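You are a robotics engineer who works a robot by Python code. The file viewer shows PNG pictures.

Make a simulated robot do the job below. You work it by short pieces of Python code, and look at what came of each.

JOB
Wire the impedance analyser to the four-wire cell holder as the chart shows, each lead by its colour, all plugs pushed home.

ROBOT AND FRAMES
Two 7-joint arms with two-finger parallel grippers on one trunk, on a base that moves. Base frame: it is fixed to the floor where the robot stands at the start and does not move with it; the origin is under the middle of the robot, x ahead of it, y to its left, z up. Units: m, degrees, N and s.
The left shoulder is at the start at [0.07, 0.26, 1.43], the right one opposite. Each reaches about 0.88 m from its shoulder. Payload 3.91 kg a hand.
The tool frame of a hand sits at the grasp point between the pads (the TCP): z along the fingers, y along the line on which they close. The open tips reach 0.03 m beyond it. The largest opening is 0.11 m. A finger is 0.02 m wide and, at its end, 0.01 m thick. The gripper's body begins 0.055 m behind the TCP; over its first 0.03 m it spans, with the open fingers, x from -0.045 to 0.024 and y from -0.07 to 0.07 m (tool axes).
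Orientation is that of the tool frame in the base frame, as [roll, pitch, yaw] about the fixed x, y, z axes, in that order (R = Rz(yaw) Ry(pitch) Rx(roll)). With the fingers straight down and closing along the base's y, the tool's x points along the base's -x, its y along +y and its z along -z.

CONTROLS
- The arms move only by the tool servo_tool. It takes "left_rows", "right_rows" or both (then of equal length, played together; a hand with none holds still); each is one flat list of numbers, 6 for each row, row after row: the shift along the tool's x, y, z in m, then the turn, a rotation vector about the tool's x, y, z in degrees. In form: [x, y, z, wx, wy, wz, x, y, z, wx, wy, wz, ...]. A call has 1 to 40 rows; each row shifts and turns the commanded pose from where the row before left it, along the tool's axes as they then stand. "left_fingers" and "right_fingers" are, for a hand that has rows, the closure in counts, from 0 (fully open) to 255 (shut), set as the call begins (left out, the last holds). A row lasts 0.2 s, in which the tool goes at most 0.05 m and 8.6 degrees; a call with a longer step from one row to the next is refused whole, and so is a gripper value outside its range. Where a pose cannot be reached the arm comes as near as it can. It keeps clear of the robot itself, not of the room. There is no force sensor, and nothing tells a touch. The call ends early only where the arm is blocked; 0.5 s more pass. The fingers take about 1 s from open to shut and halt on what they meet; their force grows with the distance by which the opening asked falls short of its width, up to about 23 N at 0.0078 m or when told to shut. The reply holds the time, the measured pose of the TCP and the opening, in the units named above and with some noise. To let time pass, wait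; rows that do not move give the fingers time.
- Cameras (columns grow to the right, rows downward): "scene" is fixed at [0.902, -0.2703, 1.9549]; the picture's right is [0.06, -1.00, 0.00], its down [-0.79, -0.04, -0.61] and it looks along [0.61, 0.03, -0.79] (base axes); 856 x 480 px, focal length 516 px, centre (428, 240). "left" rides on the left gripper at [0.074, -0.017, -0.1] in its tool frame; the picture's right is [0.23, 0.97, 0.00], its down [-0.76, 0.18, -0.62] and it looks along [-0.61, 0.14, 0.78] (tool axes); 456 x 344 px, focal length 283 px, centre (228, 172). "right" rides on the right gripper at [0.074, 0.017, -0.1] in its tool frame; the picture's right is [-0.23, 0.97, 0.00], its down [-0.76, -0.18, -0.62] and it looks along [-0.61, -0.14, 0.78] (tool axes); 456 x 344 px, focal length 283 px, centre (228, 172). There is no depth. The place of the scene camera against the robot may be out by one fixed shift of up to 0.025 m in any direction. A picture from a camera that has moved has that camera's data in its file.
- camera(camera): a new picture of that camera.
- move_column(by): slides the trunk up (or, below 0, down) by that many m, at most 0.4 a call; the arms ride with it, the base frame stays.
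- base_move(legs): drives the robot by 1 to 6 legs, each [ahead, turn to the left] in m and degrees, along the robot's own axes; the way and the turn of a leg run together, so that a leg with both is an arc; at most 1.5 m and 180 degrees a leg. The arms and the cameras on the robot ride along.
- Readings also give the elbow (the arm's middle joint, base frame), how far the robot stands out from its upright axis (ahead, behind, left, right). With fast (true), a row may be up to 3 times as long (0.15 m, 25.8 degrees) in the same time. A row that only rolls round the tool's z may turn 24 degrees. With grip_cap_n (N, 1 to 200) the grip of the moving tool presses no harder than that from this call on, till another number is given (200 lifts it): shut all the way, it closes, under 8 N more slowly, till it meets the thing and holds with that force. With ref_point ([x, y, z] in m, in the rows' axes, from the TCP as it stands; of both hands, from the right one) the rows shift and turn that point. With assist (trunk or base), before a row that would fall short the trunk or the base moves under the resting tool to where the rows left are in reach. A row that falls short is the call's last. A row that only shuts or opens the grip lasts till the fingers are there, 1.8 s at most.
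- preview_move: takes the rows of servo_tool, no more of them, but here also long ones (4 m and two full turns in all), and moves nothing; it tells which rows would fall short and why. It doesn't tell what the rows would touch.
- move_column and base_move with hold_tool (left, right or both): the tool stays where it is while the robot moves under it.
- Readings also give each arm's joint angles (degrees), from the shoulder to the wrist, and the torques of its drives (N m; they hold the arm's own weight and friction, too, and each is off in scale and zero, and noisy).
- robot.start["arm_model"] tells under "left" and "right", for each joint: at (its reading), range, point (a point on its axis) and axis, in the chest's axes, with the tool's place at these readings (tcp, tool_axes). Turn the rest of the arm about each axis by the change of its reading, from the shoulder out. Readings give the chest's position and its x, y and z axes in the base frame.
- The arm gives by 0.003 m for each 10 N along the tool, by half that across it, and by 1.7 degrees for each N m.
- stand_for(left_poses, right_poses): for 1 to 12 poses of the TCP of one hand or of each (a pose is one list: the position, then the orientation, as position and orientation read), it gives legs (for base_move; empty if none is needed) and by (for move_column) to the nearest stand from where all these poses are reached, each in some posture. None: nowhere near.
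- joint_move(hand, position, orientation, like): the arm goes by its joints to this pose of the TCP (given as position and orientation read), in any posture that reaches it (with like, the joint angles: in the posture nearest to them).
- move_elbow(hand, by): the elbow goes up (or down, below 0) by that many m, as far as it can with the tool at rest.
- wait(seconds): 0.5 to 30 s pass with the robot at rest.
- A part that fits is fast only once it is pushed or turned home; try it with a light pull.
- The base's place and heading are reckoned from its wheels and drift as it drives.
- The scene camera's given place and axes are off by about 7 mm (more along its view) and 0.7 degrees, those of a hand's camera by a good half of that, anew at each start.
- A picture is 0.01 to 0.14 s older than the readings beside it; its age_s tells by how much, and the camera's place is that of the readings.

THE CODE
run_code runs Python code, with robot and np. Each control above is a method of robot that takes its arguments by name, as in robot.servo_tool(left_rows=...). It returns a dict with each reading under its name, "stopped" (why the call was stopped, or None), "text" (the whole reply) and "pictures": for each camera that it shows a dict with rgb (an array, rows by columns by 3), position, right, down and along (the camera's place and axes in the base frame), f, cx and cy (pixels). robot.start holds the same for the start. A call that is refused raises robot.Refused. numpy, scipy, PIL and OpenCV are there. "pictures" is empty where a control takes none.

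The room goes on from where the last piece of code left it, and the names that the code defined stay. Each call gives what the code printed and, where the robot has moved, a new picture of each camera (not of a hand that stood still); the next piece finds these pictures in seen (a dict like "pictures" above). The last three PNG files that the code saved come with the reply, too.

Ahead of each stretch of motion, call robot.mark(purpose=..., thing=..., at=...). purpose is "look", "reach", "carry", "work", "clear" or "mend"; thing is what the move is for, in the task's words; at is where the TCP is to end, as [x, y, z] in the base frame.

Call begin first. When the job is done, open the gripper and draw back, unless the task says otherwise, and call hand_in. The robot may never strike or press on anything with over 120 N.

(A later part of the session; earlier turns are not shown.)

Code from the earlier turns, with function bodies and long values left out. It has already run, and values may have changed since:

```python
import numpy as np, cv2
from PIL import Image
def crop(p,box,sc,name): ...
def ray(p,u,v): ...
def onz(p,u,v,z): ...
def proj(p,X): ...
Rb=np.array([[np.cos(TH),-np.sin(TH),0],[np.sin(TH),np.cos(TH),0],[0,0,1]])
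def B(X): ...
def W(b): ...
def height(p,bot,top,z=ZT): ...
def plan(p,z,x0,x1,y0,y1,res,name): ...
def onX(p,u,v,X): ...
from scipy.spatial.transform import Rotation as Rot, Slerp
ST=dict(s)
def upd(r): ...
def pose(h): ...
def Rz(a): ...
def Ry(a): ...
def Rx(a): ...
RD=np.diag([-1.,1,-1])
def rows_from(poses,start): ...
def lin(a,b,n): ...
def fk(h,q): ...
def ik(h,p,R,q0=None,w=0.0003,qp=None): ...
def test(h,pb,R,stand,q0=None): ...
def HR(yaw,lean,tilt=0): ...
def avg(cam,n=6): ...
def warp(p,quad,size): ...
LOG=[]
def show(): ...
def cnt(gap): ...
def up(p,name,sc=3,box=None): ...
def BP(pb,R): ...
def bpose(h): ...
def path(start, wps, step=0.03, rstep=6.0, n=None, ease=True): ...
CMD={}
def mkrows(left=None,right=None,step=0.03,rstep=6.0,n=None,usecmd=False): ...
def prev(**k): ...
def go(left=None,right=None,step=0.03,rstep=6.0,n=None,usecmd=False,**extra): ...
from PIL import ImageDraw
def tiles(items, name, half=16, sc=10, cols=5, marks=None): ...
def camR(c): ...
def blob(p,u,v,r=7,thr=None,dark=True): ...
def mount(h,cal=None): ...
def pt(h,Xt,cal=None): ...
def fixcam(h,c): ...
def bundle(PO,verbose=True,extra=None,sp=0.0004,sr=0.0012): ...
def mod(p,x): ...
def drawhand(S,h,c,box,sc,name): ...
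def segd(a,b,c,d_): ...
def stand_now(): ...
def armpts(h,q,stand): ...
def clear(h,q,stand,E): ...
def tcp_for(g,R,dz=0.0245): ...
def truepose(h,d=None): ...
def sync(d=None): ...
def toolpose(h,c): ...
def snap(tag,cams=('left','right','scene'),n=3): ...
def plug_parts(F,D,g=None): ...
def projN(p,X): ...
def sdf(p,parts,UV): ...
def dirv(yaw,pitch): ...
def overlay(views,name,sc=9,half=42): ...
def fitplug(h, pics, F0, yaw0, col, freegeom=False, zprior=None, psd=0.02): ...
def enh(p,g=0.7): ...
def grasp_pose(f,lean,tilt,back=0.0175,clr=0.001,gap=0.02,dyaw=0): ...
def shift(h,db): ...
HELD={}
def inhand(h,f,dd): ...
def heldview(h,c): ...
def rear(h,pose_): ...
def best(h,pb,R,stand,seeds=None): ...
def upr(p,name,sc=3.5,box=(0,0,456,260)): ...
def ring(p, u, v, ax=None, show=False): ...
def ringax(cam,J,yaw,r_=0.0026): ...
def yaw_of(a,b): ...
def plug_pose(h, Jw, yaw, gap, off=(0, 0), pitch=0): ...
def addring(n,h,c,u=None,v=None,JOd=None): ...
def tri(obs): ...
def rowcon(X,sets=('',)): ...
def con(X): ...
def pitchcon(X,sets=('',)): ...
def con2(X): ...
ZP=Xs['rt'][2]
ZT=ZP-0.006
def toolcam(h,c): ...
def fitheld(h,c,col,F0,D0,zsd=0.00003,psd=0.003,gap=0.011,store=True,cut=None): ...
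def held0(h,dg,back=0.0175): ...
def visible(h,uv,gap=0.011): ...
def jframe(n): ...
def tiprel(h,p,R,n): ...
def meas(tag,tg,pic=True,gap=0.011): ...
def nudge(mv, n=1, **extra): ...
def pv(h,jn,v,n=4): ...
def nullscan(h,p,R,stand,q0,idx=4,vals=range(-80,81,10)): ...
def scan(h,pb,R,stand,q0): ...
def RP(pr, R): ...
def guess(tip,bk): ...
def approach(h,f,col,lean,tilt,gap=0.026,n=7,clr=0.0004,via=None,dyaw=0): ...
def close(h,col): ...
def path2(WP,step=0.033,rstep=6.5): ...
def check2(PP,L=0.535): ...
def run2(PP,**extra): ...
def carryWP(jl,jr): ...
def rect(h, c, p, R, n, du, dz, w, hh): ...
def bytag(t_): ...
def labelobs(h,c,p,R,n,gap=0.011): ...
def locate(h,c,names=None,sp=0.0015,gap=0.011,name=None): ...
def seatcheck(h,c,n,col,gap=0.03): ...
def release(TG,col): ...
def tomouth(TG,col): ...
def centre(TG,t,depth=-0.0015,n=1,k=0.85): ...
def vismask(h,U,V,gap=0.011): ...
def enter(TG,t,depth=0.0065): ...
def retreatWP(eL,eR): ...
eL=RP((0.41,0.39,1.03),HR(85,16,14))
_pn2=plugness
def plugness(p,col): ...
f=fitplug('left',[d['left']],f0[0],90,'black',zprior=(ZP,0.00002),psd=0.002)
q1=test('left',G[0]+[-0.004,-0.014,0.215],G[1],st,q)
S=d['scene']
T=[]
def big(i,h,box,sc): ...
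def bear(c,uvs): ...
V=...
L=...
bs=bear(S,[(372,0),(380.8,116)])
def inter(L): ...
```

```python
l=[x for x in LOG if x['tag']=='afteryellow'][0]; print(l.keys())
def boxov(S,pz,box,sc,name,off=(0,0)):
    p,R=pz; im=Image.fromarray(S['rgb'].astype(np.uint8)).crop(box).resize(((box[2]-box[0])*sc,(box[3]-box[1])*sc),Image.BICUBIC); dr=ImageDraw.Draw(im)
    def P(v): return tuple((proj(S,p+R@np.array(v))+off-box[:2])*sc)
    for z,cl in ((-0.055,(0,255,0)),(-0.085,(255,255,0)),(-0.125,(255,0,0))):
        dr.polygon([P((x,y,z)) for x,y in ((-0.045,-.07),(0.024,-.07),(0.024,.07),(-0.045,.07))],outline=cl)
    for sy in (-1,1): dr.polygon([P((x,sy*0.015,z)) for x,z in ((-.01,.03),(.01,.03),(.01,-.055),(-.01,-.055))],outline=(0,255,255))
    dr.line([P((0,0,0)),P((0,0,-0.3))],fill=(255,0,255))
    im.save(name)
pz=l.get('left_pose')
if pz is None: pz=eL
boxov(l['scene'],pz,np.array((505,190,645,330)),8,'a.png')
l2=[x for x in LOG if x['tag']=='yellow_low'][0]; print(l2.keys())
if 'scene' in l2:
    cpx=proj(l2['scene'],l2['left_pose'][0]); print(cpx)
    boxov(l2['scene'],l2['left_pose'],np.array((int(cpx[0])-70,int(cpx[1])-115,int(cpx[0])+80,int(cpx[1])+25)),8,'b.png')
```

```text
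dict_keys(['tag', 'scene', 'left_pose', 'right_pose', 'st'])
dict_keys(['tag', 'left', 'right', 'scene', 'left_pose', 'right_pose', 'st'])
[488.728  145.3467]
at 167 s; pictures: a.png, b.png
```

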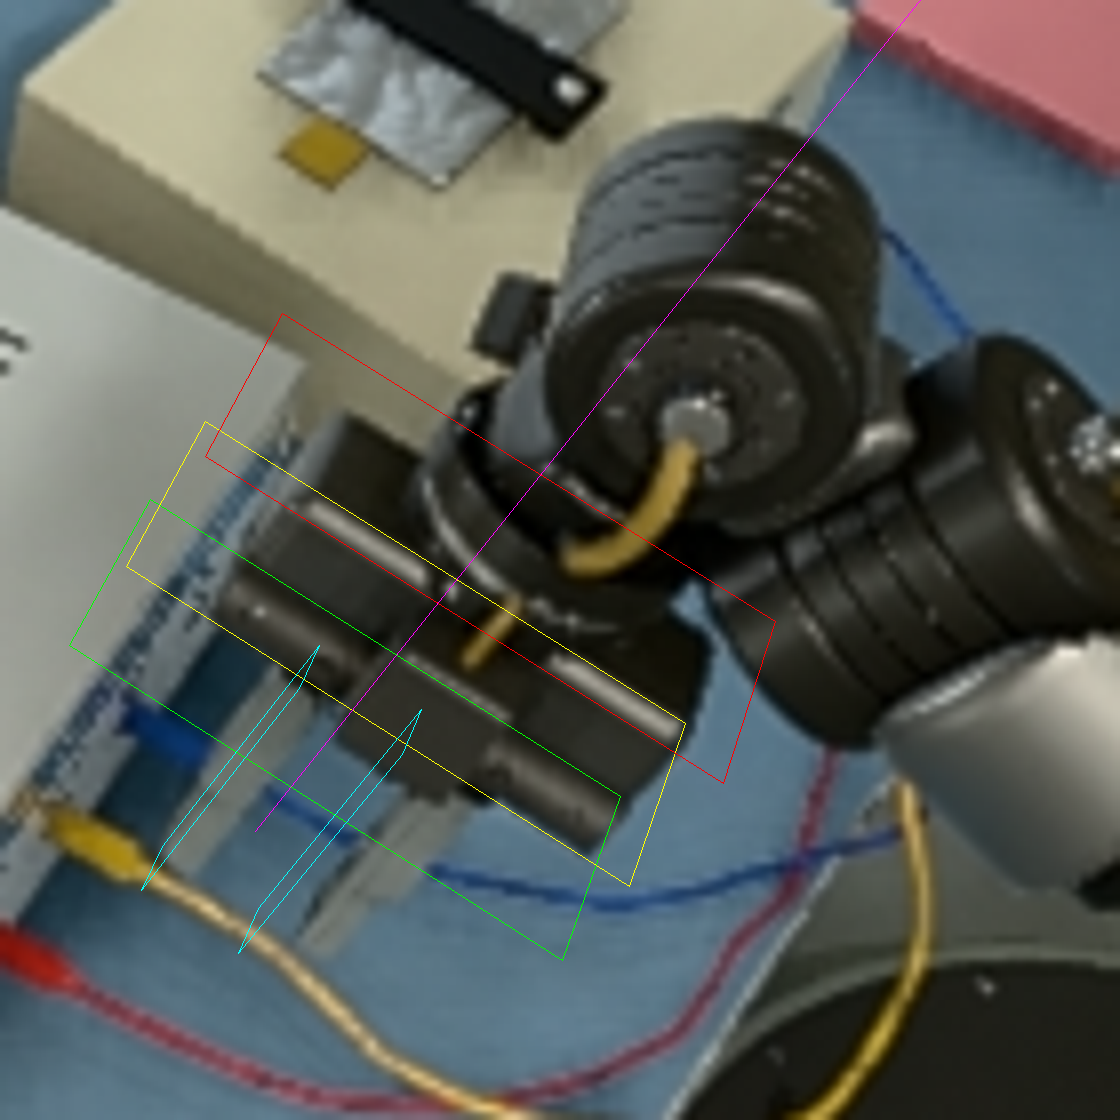

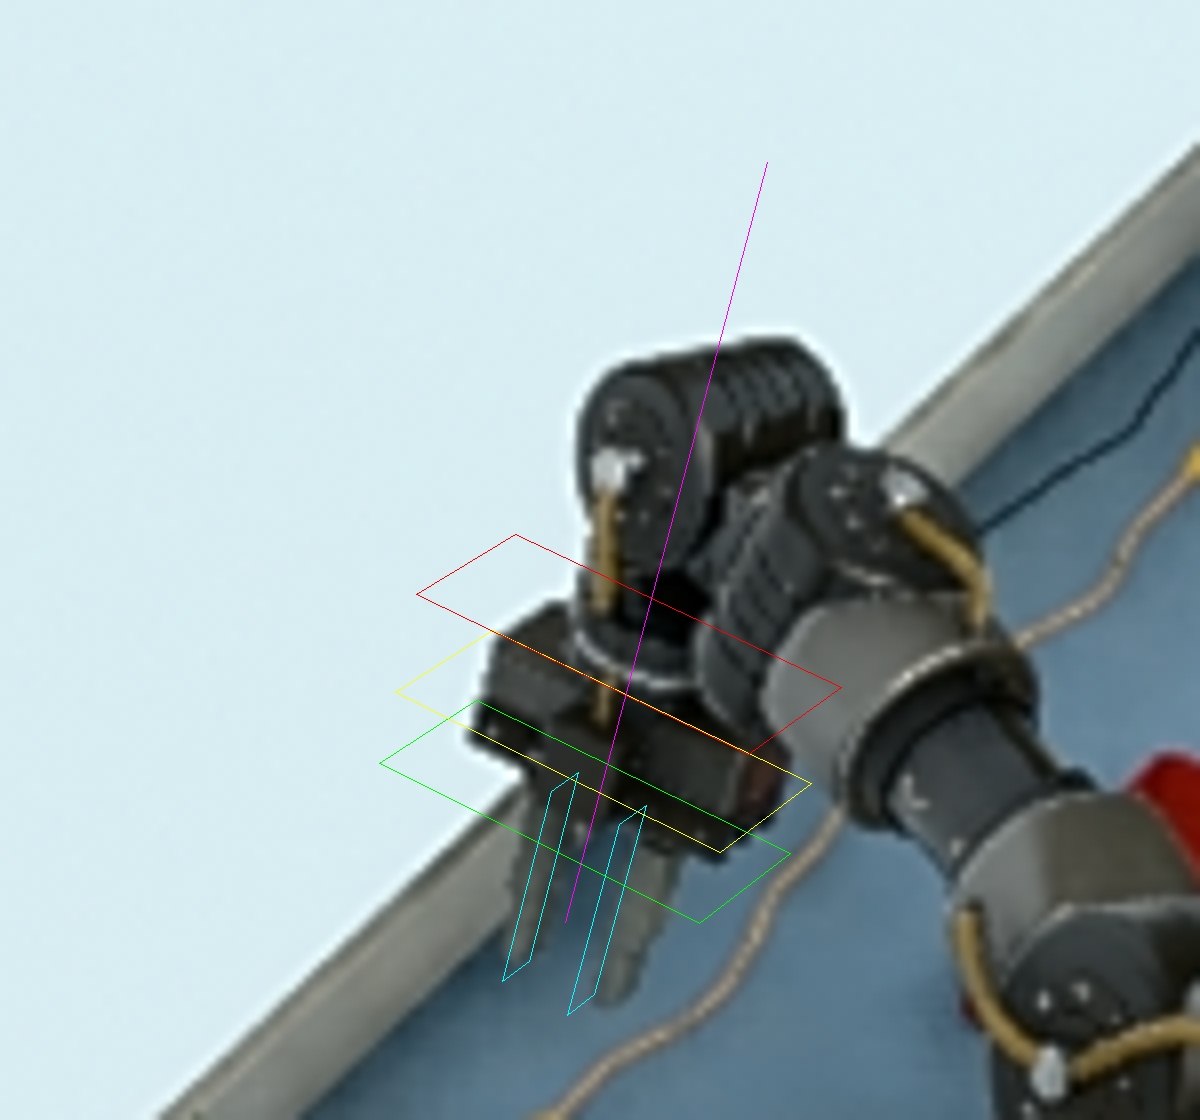

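```python
GAP=0.076
def side_grasp(f,gap=GAP,side=0.004,lean=10,tilt=0.5):
    p,R=grasp_pose(f,lean,tilt,back=0.0188,clr=0.0004,gap=gap)
    return p+R[:,1]*(gap/2-0.006-side),R
G=side_grasp(f); print(G[0], 'body edge X',(G[0]+G[1]@[0,-0.07,-0.055])[0])
st=stand_now()
q2=test('left',G[0],G[1],(st[0],st[1],st[2],1.295),q1)
HOV=BP(G[0]+[-0.006,-0.014,0.215],HR(f[1],10,2))
w=[BP((0.46,-0.985,1.02),HR(62,13,8)),HOV]
prev(left=w,usecmd=True)
```

```text
plug at tool z 0.0264
[ 0.5523 -0.9899  0.7914] body edge X 0.6216467531020216
left [ 42.  21.  11.  36.  16. -87. 112.] err 0.000 0.0 elb [ 0.3  -0.86  1.05] w5 [ 0.48 -0.99  0.99] w6 [ 0.55 -1.02  0.98]
preview 36 rows: left hand would fall short: row 5, 6, 7, 8, 9, 10, 11, 12, 21, 22, 23, 24, 25, 26, 27, 28, 29, 30, 31, 32, 33, 34, 35, 36 (row 5: joint 6 at its end (1 is at the shoulder); short by 0.033 m and 1.0 degrees; no clear posture reaches the last pose from here; with assist the robot looks for a place from which the rows are in reach)
at 167 s; pictures: scene
```

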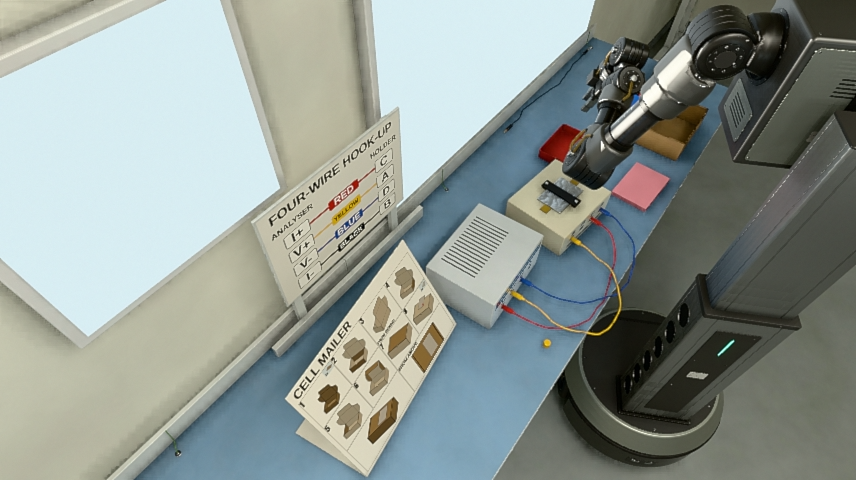

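```python
print('CMD',B(CMD['left'][0]),'pose',B(pose('left')[0]))
for p,R in [CMD['left'],pose('left')]+w: print(B(p).round(3),Rot.from_matrix(Rb.T@R@RD.T).as_euler('ZYX',degrees=True).round(1))
```

```text
CMD [ 0.114  -0.2907  1.03  ] pose [ 0.3266 -0.9386  1.0307]
[ 0.114 -0.291  1.03 ] [101.1 -16.7 -14.6]
[ 0.327 -0.939  1.031] [ 26.7 -16.7 -14.4]
[ 0.46  -0.985  1.02 ] [ 63.9 -16.6  -7.4]
[ 0.546 -1.004  1.006] [ 89.4 -10.   -2. ]
at 167 s; pictures: none, as the robot has not moved
```

```python
d=snap('blackturn2',cams=('left','right')); sync()
for h in ('left','right'): print(h,B(CMD[h][0]),B(pose(h)[0]))
kw,_=mkrows(left=w,usecmd=True); t_=robot.preview_move(**kw)['text']; print(len(kw['left_rows'])//6,t_)
if 'every row' in t_:
    robot.mark(purpose='reach',thing='black lead',at=[float(v) for v in W(G[0])])
    r=go(left=w,usecmd=True,left_fingers=cnt(GAP)); print(r['stopped'],ST['left_finger_gap'])
    r=upd(robot.move_column(by=-0.13)); print(r['stopped'],stand_now())
    d=snap('blacklow',cams=('left','right','scene')); sync()
    print(B(CMD['left'][0]),B(CMD['right'][0]))
    f=fitplug('left',[d['left']],f[0],f[1],'black',zprior=(ZP,0.00002),psd=0.002)
    overlay([(f[4][-1],W(f[0]),Rb@dirv(*f[3][3:5]))],'a.png',sc=7,half=70)
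```

```text
left [ 0.3265 -0.9378  1.0298] [ 0.3266 -0.9386  1.0307]
right [-0.1979 -1.1926  1.0302] [-0.1977 -1.193   1.03  ]
13 every row is in reach
left err mm [-2.5  0.4  0.1] deg [-0.1  0.2 -0. ]
None 0.0753
None (np.float64(-0.20530651608430242), np.float64(-0.755182092224771), np.float64(-61.9), 1.296)
[ 0.5453 -1.0034  0.8776] [-0.1974 -1.1921  0.901 ]
left F [ 0.5814 -0.9704  0.7656] yaw 92.1 pitch 0.1 geom [16.08  6.17 27.91] dil [0.59] rms 0.38
at 172 s; pictures: scene, right, left, a.png
```

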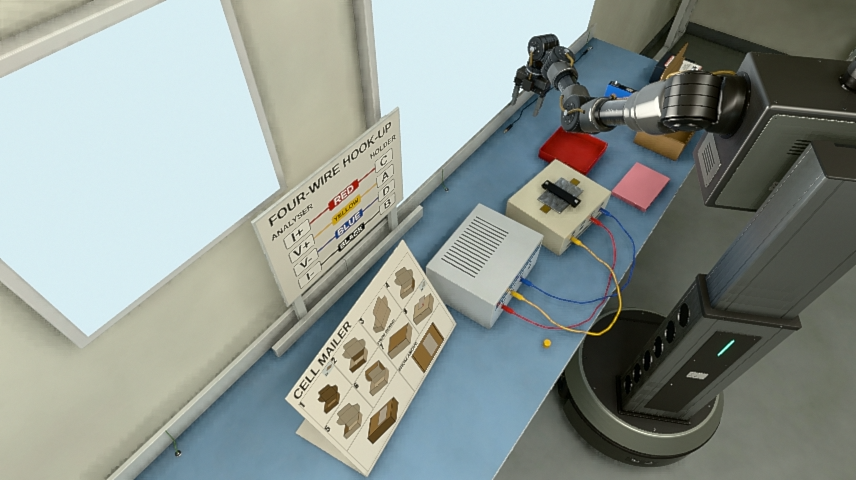

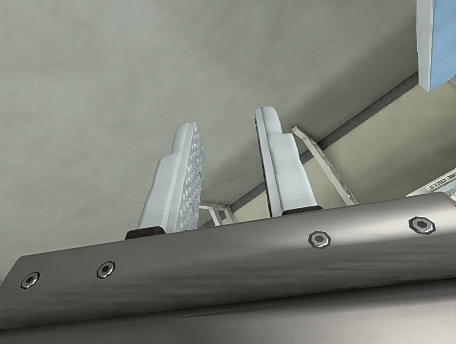

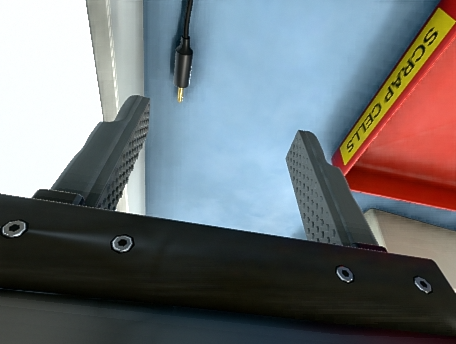

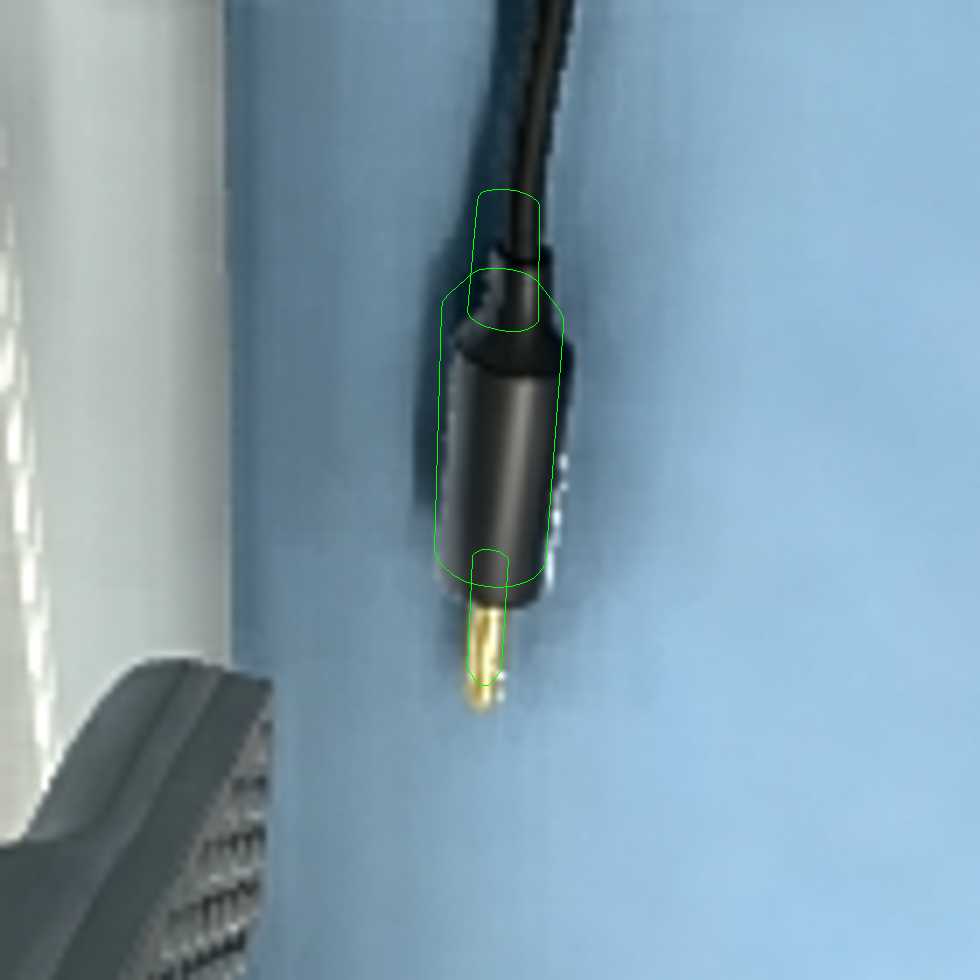

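```python
def plugness(p,col):
    if col!='black': return _pn2(p,col)
    a=p['rgb'].astype(float); R_,G_,B_=a[...,0],a[...,1],a[...,2]
    return np.clip((0.24-(B_-R_)/(B_+25))/0.14,0,1)
m=plugness(d['left'],'black')
Image.fromarray((m[0:140,110:250]*255).astype(np.uint8)).resize((980,980),Image.BICUBIC).save('b.png')
f=fitplug('left',[d['left']],np.array([0.581,-0.967,ZP]),89,'black',zprior=(ZP,0.00002),psd=0.002)
overlay([(f[4][-1],W(f[0]),Rb@dirv(*f[3][3:5]))],'a.png',sc=7,half=70)
c=fixcam('left',d['left']); a=d['left']['rgb'].astype(float)
for v in (10,50,90):
    row=a[v,130:160,2]-a[v,130:160,0]; i=np.argmax(row>22); print(v,130+i,'foot',B(onz(c,130+i,v+.5,ZT)).round(4))
# finger outline in tool axes
tc=toolcam('left',d['left'])
def onx(tc,u,v,x):
    dd=ray(tc,u,v); o=np.array(tc['position']); return (o+dd*(x-o[0])/dd[0])*1000
for uv in [(149,98),(128,96),(116,120),(103,123),(80,150),(50,190),(82,194)]: print(uv,onx(tc,*uv,0.0097).round(1))
Image.fromarray(d['left']['rgb'][80:220,20:180].astype(np.uint8)).resize((1120,980),Image.BICUBIC).save('c.png')
```

```text
left F [ 0.5815 -0.9647  0.7656] yaw 90.1 pitch -0.0 geom [16.08  6.12 27.9 ] dil [-0.71] rms 0.31
10 143 foot [ 0.6119 -1.013   0.7596]
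50 144 foot [ 0.6116 -0.985   0.7596]
90 144 foot [ 0.612  -0.95    0.7596]
(149, 98) [  9.7 -39.   30. ]
(128, 96) [  9.7 -48.3  27.5]
(116, 120) [  9.7 -47.    4.3]
(103, 123) [  9.7 -50.8   0.2]
(80, 150) [  9.7 -51.9 -19.3]
(50, 190) [  9.7 -52.2 -39.8]
(82, 194) [  9.7 -43.5 -39.4]
at 172 s; pictures: b.png, a.png, c.png
```

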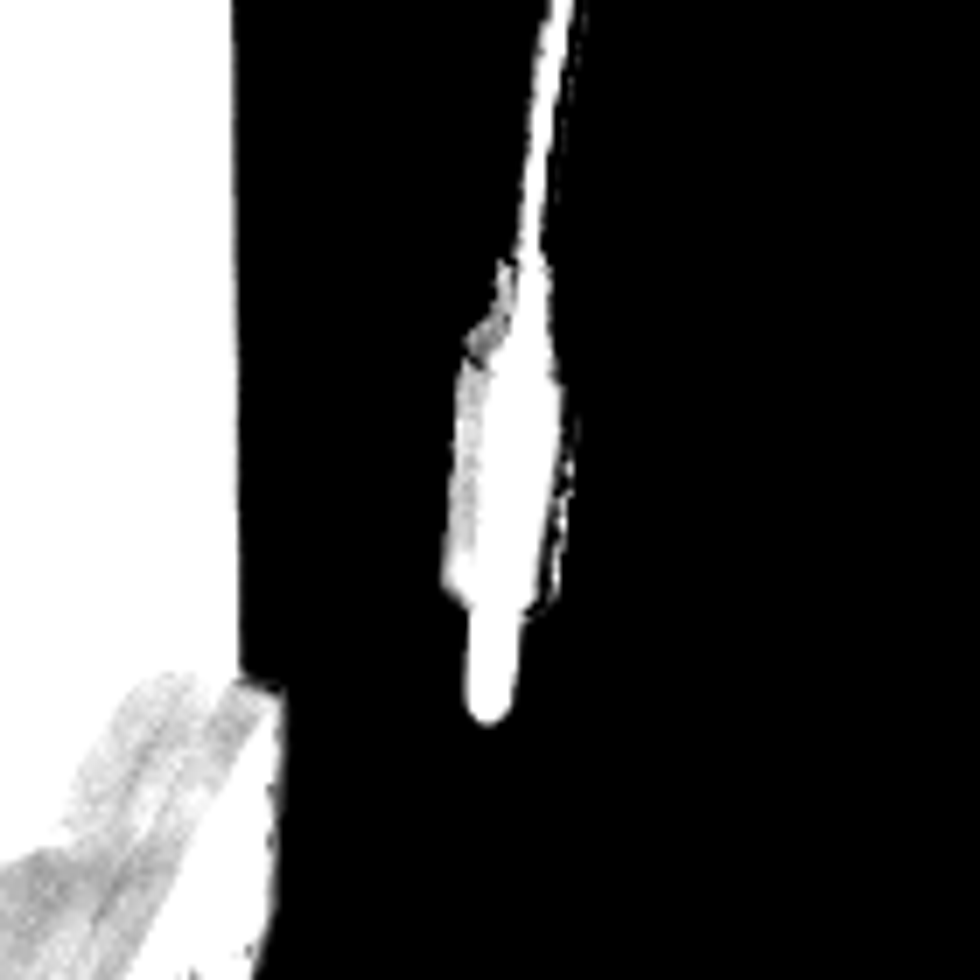

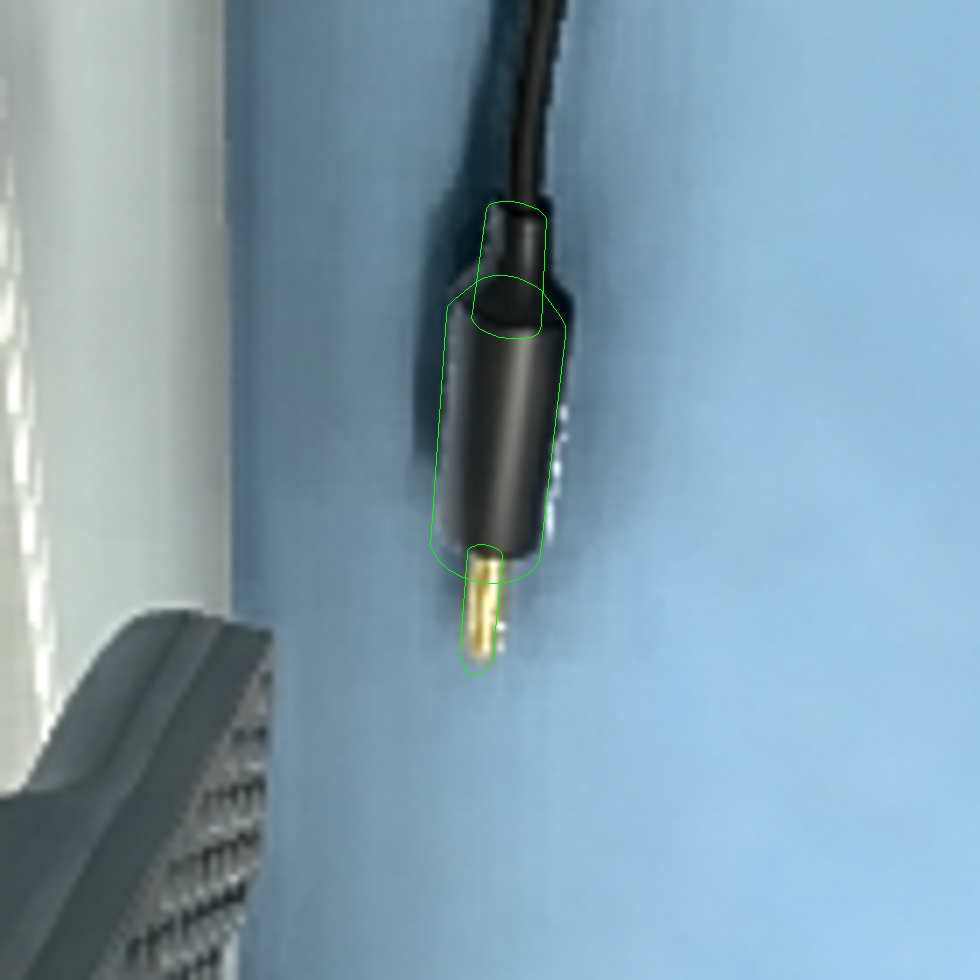

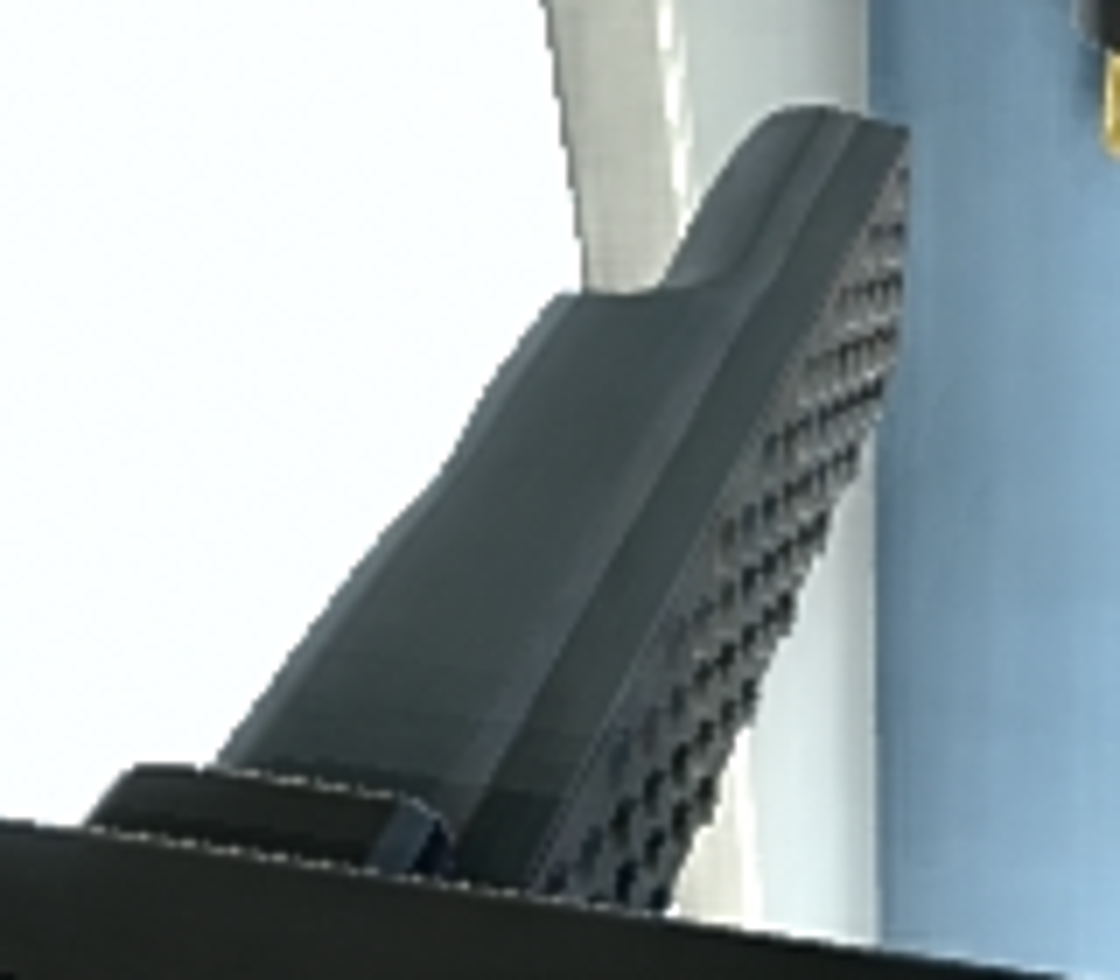

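```python
f=(np.array([0.581,-0.9665,ZP]),90.0)
G=side_grasp(f,gap=0.0753,side=0.0048); print(G[0])
w=[BP(G[0]+[-0.0005,-0.004,0.03],G[1]),BP(*G)]
kw,_=mkrows(left=w,n=8,usecmd=True); t_=robot.preview_move(**kw)['text']; print(t_)
tq0=ST['left_joint torques']
if 'every row' in t_:
    r=go(left=w,n=8,usecmd=True); print(r['stopped'])
    d=snap('blackat',cams=('left',)); p,R=truepose('left'); print(B(p),tq0,ST['left_joint torques'])
    print('plug front in tool',(R.T@(W(f[0])-p)*1000).round(1))
    overlay([(fixcam('left',d['left']),W(f[0]),Rb@dirv(np.radians(f[1]),0))],'a.png',sc=7,half=70)
```

```text
plug at tool z 0.0264
[ 0.5539 -0.9899  0.7914]
every row is in reach
left err mm [-0.4  1.6  0.1] deg [ 0.1 -0.3  0.1]
None
[ 0.5537 -0.9889  0.7912] [21.49, 8.77, 0.02, 8.35, 0.32, 0.21, -0.15] [21.39, 8.08, -1.19, 6.83, 0.06, -0.03, -0.19]
plug front in tool [-17.4 -27.   29.4]
at 174 s; pictures: scene, left, a.png
```

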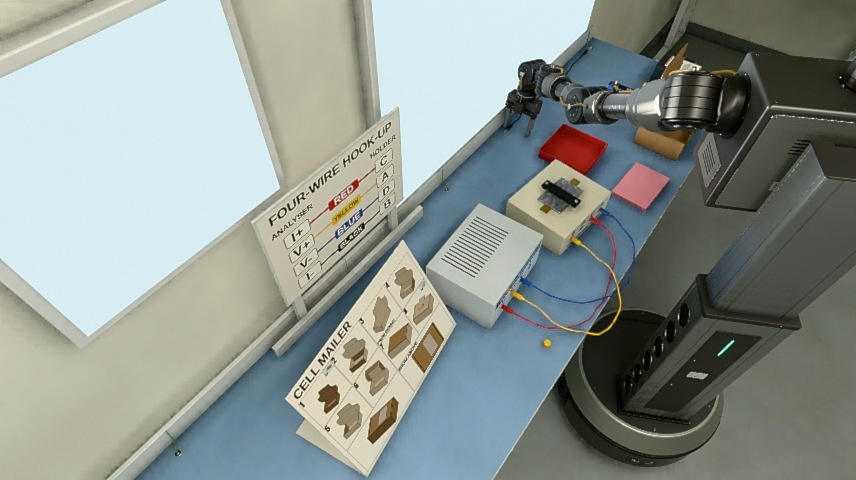

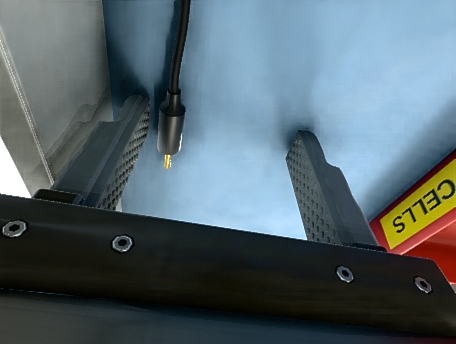

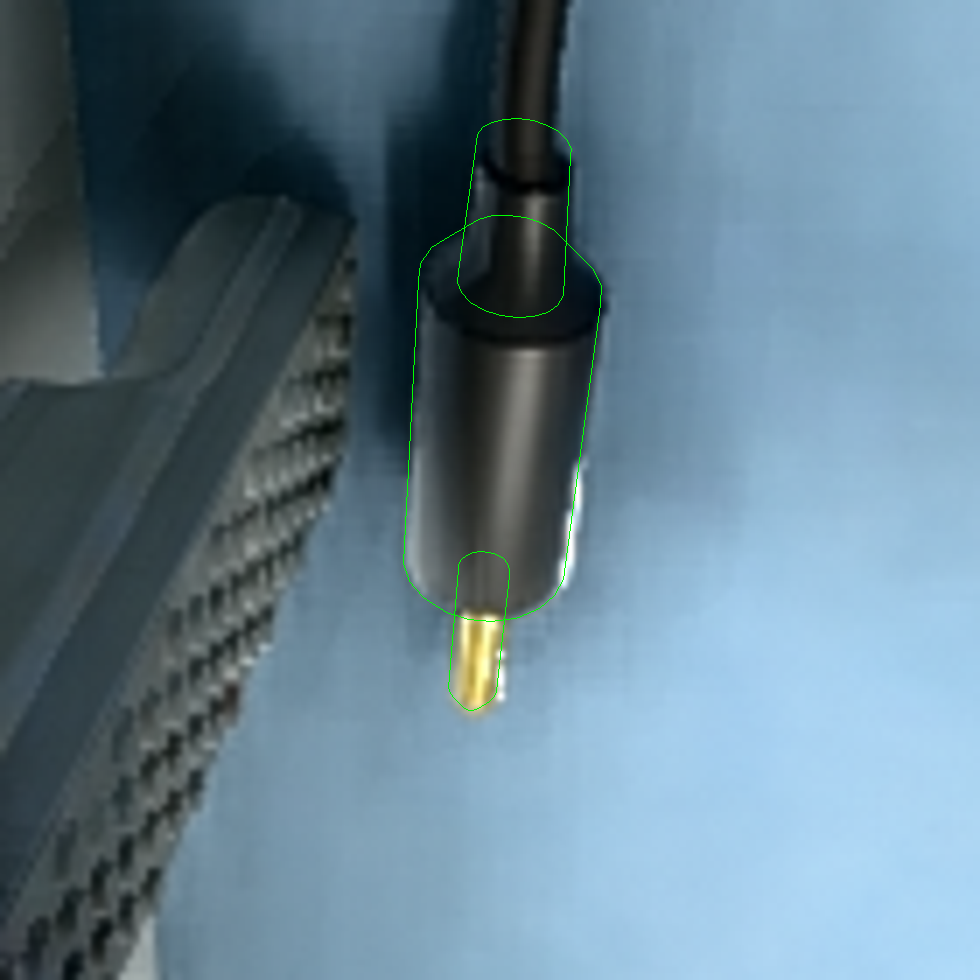

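```python
r=upd(robot.servo_tool(left_rows=[0]*6,left_fingers=cnt(0.017))); print(ST['left_finger_gap'])
d=snap('blackswept',cams=('left',)); p,R=truepose('left'); print(B(p))
Fs=f[0]+np.array([-0.027+0.0025,0,0])
overlay([(fixcam('left',d['left']),W(Fs),Rb@dirv(np.radians(f[1]),0))],'a.png',sc=7,half=70)
```

```text
0.0172
[ 0.5542 -0.9911  0.7915]
at 175 s; pictures: scene, left, a.png
```

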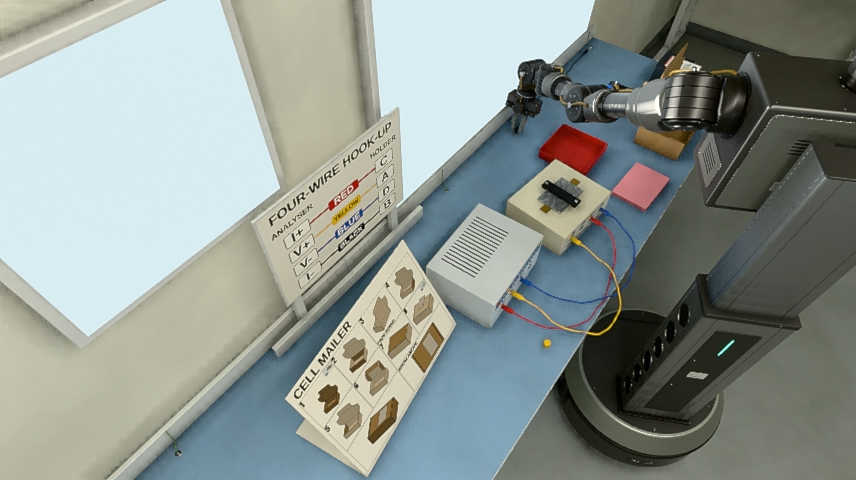

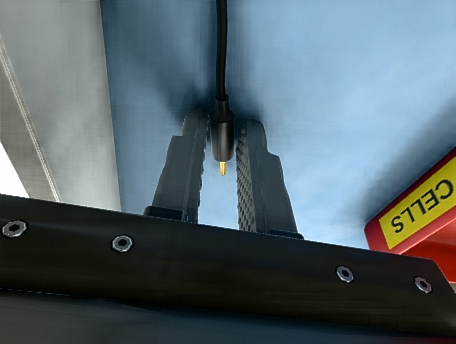

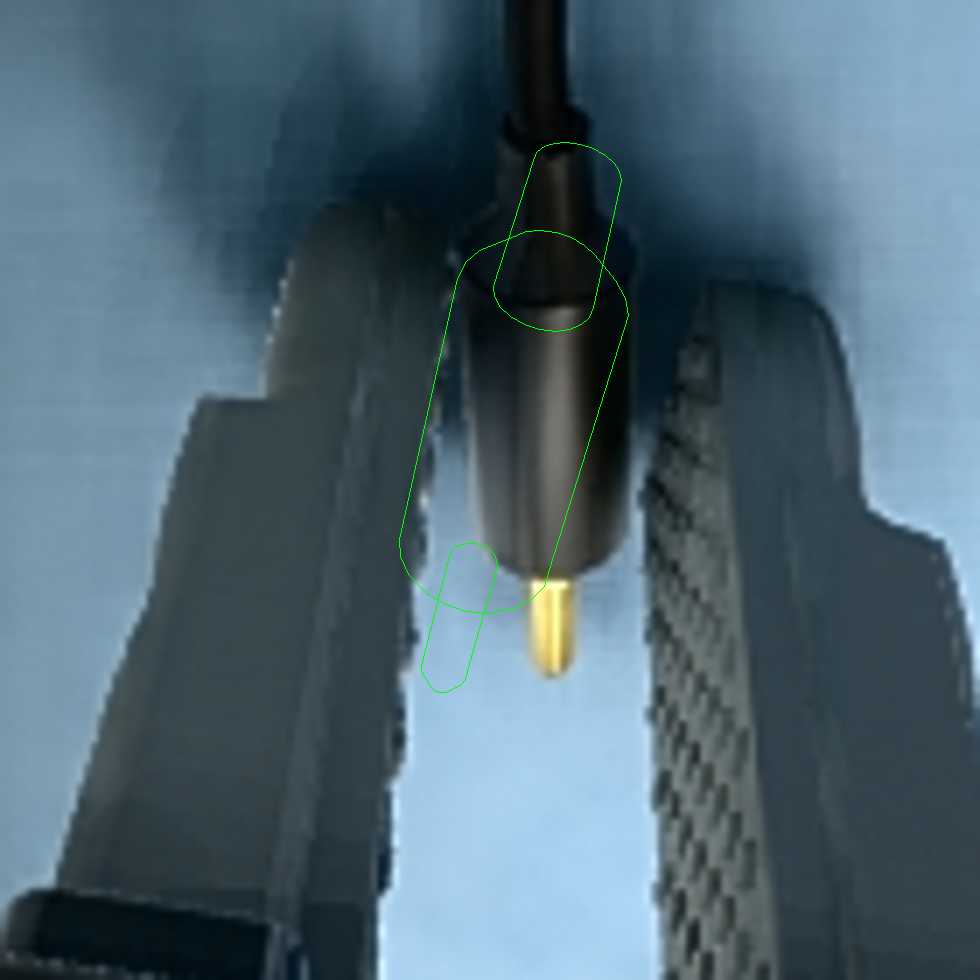

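```python
c=fixcam('left',d['left']); cc=proj(c,W(Fs)-Rb@dirv(np.radians(90),0)*0.008); u0,v0=int(cc[0])-70,int(cc[1])-70
tip=onz(c,u0+552/7,v0+678/7,ZP); bk=onz(c,u0+546/7,v0+262/7,ZP)
p,R=truepose('left'); print('tip',(R.T@(tip-p)*1000).round(1),'back',(R.T@(bk-p)*1000).round(1),np.linalg.norm(tip-bk))
Fg,yg=guess(B(tip),B(bk)); print(Fg,yg,(R.T@(W(Fg)-p)*1000).round(1))
overlay([(c,W(Fg),Rb@dirv(np.radians(yg),0))],'a.png',sc=9,half=50)
print(HELD)
```

```text
tip [-31.9   7.   32.1] back [10.9 -2.7 24.3] 0.04457341669111013
[ 0.5508 -0.9696  0.7656] 102.5605630238477 [-16.4   3.5  29.3]
{'left': (array([-0.0179,  0.0001,  0.03  ]), array([-0.9793, -0.    ,  0.2024])), 'right': (array([-0.0171,  0.    ,  0.03  ]), array([-0.9782, -0.    ,  0.2078]))}
at 175 s; pictures: a.png
```

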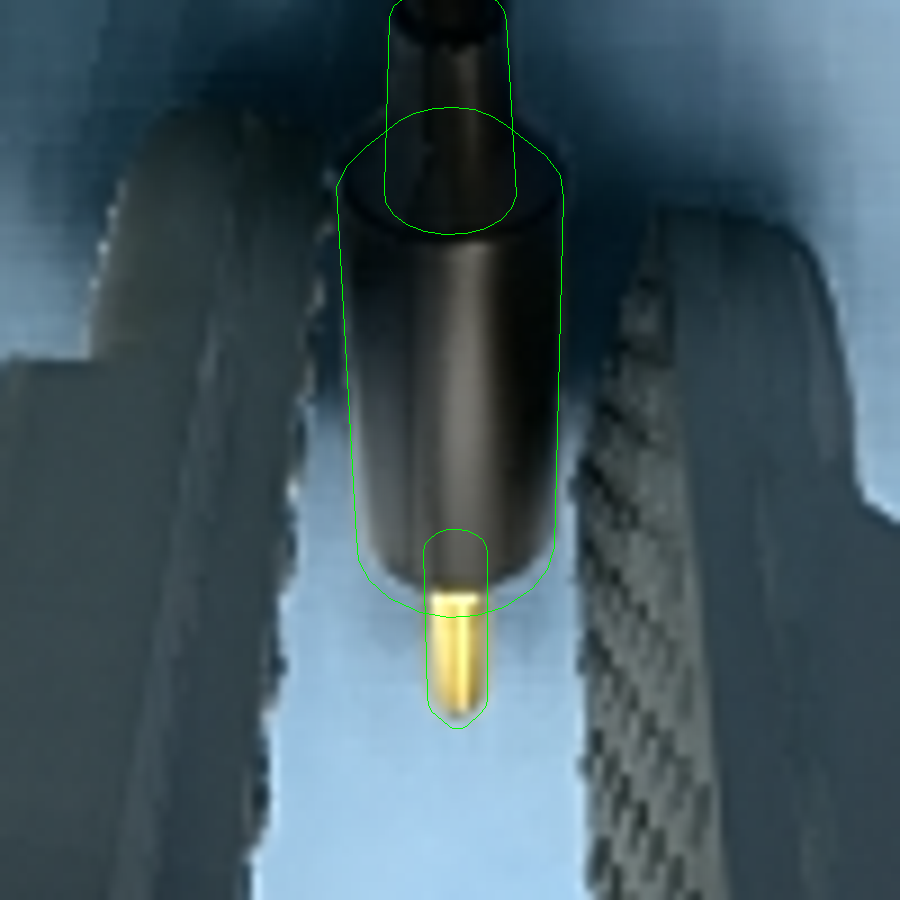

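```python
z0=truepose('left')[0][2]
r=upd(robot.servo_tool(left_rows=[0]*6,left_fingers=255)); d=snap('blackgrip',cams=('left',))
p,R=truepose('left'); print('gap',ST['left_finger_gap'],'z',z0.round(4),p[2].round(4)); p=p.copy(); p[2]=(p[2]+z0)/2
k=(p[2]-ZP)/-R[2,2]; D=np.array([-R[2,2],0,R[2,0]]); D=-D*np.sign(D[0])/np.linalg.norm(D); F0=np.array([0,0,k])+D*0.016
HELD['left']=(F0,D); print(HELD['left'])
overlay([(toolcam('left',d['left']),F0,D)],'a.png',sc=9,half=50)
```

```text
gap 0.0109 z 0.7915 0.7913
(array([-0.0157,  0.    ,  0.0292]), array([-0.9832, -0.    ,  0.1828]))
at 176 s; pictures: scene, left, a.png
```

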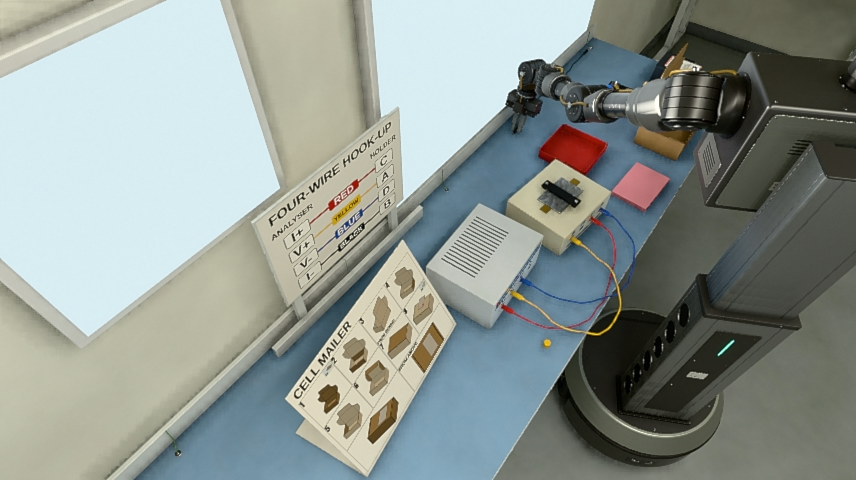

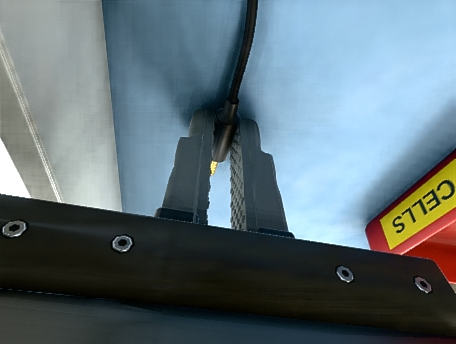

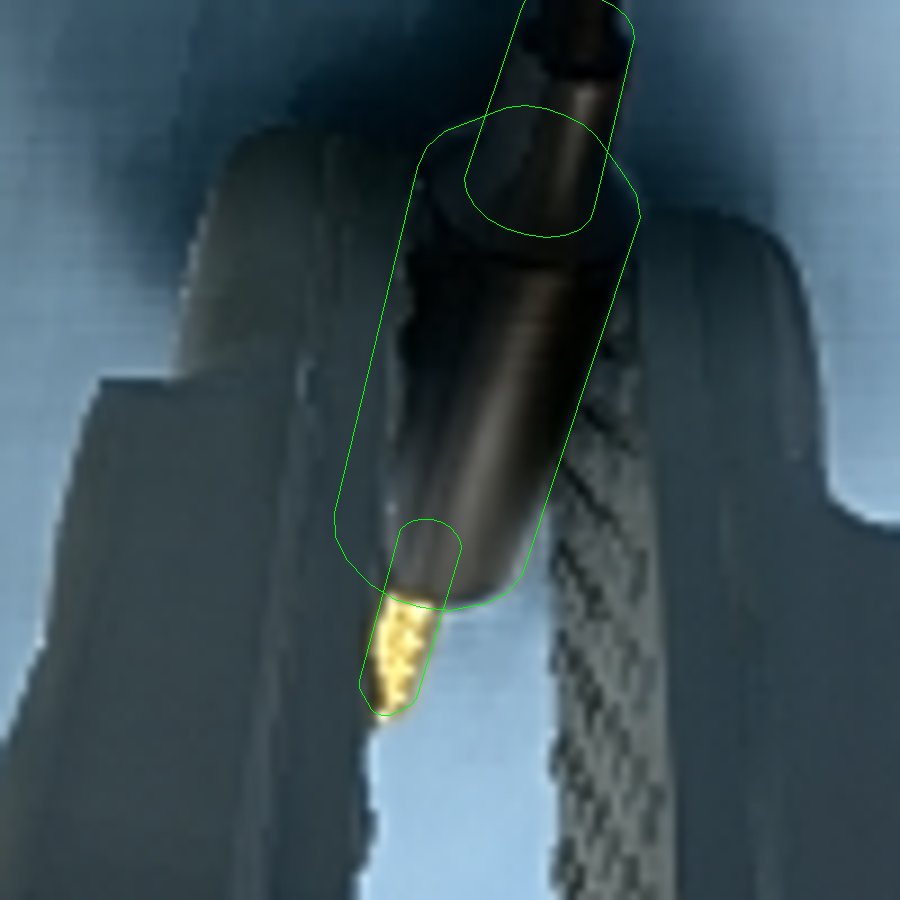

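```python
for tag in ('bluedrag','yeldrag'):
    l=[x for x in LOG if x['tag']==tag][0]
    for h in ('left','right'):
        p,R=l[h+'_pose']; print(tag,h,B(p).round(3),Rot.from_matrix(Rb.T@R@RD.T).as_euler('XYZ',degrees=True).round(1),np.round(l['st'][h+'_joint angles']))
    print(l['st']['chest position'],l['st']['robot x, y, heading'])
l=[x for x in LOG if x['tag']=='yeldrag'][0]
st=stand_now(); O=np.array([st[0],st[1],0])
pe=np.array([0.472,-0.505,0.945]); Re=HR(88,12,9)
q=np.array(ST['left_joint angles'])
for sw in (36,38,40):
    ps=O+Rz(-sw)@(pe-O); Rs=Rz(-sw)@Re
    print(sw,ps.round(3),Rot.from_matrix(Rs@RD.T).as_euler('XYZ',degrees=True).round(1))
    q1=test('left',ps,Rs,st,q)
for a in (-24,-12,0,12.3): q1=test('left',pe,Re,(st[0],st[1],a,st[3]),q1)
```

```text
bluedrag left [ 0.472 -0.513  0.978] [15.1 -7.8 90.6] [ 56. -10. -26.  43.  -0. -94. 102.]
bluedrag right [ 0.209 -0.868  0.931] [ -6.5 -31.5 -47.5] [   4.   20.  -35.  132.  -27. -109.  120.]
[1.6838, -0.9908, 1.3306] [1.6825, -0.9886, 67.3]
yeldrag left [ 0.47  -0.512  0.965] [14.8 -6.9 96.4] [ 57. -11. -26.  38.   2. -91. 106.]
yeldrag right [ 0.215 -0.854  0.93 ] [ -5.6 -31.1 -46.1] [  -1.    7.  -19.  131.  -48. -109.  121.]
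[1.6829, -0.9905, 1.3291] [1.6871, -0.9909, 67.8]
36 [ 0.49  -0.951  0.945] [  4.4 -14.6  53.5]
left [  20.   20.   15.   99.    0. -114.   94.] err 0.005 1.9 elb [ 0.25 -0.76  0.98] w5 [ 0.4  -0.91  1.08] w6 [ 0.44 -0.96  1.12]
38 [ 0.482 -0.975  0.945] [  3.9 -14.7  51.4]
left [  23.   20.   12.   97.    0. -114.   94.] err 0.004 1.5 elb [ 0.25 -0.78  0.98] w5 [ 0.39 -0.93  1.08] w6 [ 0.43 -0.98  1.12]
40 [ 0.474 -0.999  0.945] [  3.3 -14.8  49.4]
left [  25.   19.    9.   95.    0. -114.   95.] err 0.003 1.0 elb [ 0.25 -0.79  0.99] w5 [ 0.39 -0.96  1.08] w6 [ 0.42 -1.01  1.13]
left [  22.   20.   13.   97.    0. -114.   94.] err 0.004 1.5 elb [ 0.17 -0.49  0.98] w5 [ 0.38 -0.53  1.08] w6 [ 0.44 -0.54  1.12]
left [  34.   13.   -2.   85.   -3. -111.   99.] err 0.000 0.0 elb [ 0.16 -0.48  1.01] w5 [ 0.38 -0.53  1.09] w6 [ 0.44 -0.54  1.13]
left [  44.    3.  -14.   69.   -4. -104.  102.] err 0.000 0.0 elb [ 0.15 -0.48  1.05] w5 [ 0.37 -0.52  1.1 ] w6 [ 0.44 -0.54  1.13]
left [ 55.  -9. -23.  46.  -4. -93. 102.] err 0.000 0.0 elb [ 0.14 -0.49  1.11] w5 [ 0.37 -0.53  1.12] w6 [ 0.44 -0.54  1.13]
at 176 s; pictures: none, as the robot has not moved
```

```python
pe=np.array([0.474,-0.505,0.925]); Re=HR(90,13,11); sw=37
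ps=O+Rz(-sw)@(pe-O); Rs=Rz(-sw)@Re; print(ps)
q1=test('left',ps,Rs,st,q)
for a in (-24,-12,0,12.3): q1=test('left',pe,Re,(st[0],st[1],a,st[3]),q1)
p0=B(CMD['left'][0])
w=[BP(p0+[-0.006,0.003,0.035],HR(88,10,3)),BP((0.52,-0.975,0.885),HR(72,12,10)),BP(ps,Rs)]
prev(left=w,usecmd=True)
print('right fingertips z',[ (pose('right')[0]+pose('right')[1]@[sx*.01,sy*.025,0.03])[2].round(3) for sx in(-1,1) for sy in (-1,1)])
```

```text
[ 0.4878 -0.9642  0.925 ]
left [  20.   22.    8.   96.    8. -112.   94.] err 0.000 0.0 elb [ 0.26 -0.75  0.98] w5 [ 0.39 -0.93  1.07] w6 [ 0.43 -0.98  1.11]
left [  21.   22.    7.   95.    8. -112.   94.] err 0.000 0.0 elb [ 0.16 -0.48  0.98] w5 [ 0.37 -0.54  1.07] w6 [ 0.44 -0.55  1.11]
left [  33.   15.   -8.   84.    5. -107.   98.] err 0.000 0.0 elb [ 0.16 -0.47  1.  ] w5 [ 0.37 -0.53  1.07] w6 [ 0.44 -0.55  1.11]
left [  43.    4.  -18.   68.    3. -100.  100.] err 0.000 0.0 elb [ 0.14 -0.48  1.04] w5 [ 0.37 -0.53  1.08] w6 [ 0.44 -0.55  1.11]
left [ 54. -10. -25.  44.   2. -89. 101.] err 0.000 0.0 elb [ 0.13 -0.49  1.1 ] w5 [ 0.36 -0.53  1.1 ] w6 [ 0.44 -0.55  1.11]
preview 9 rows: every row is in reach
right fingertips z [np.float64(0.871), np.float64(0.886), np.float64(0.862), np.float64(0.877)]
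at 176 s; pictures: scene
```

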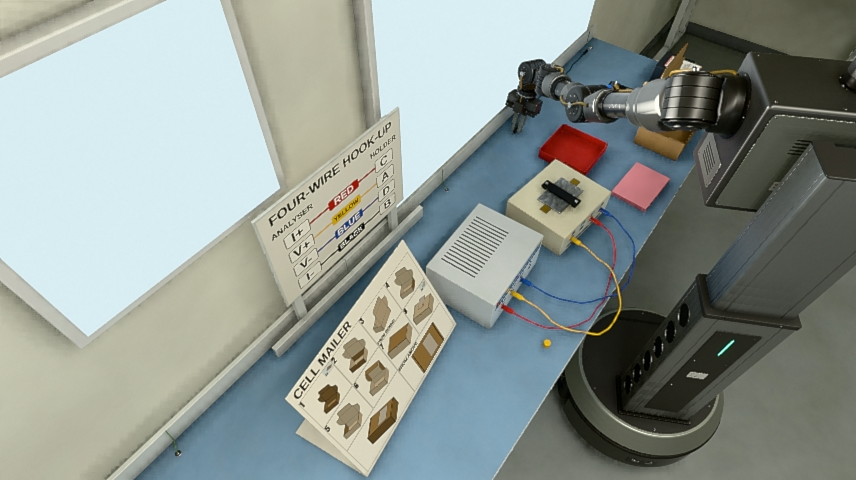

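```python
robot.mark(purpose='carry',thing='black lead',at=[float(v) for v in W(pe)])
r=go(left=w,usecmd=True); el=B(np.array(ST['left_elbow'])); print(r['stopped'],'elbow',el.round(3),'gap',ST['left_finger_gap'])
if r['stopped'] is None and el[2]>0.965:
    r=upd(robot.base_move(legs=[[0,sw]])); print(r['stopped'],stand_now(),B(pose('left')[0]).round(3),'elbow',B(np.array(ST['left_elbow'])).round(3))
    d=snap('blackswing')
```

```text
left err mm [ 0.6  0.5 -1. ] deg [-0.2 -0.3 -0.1]
None elbow [ 0.268 -0.746  0.984] gap 0.0109
None (np.float64(-0.2095800068192515), np.float64(-0.7549427662163545), np.float64(-24.699999999999996), 1.2961) [ 0.471 -0.499  0.924] elbow [ 0.161 -0.458  0.984]
at 181 s; pictures: scene, right, left
```

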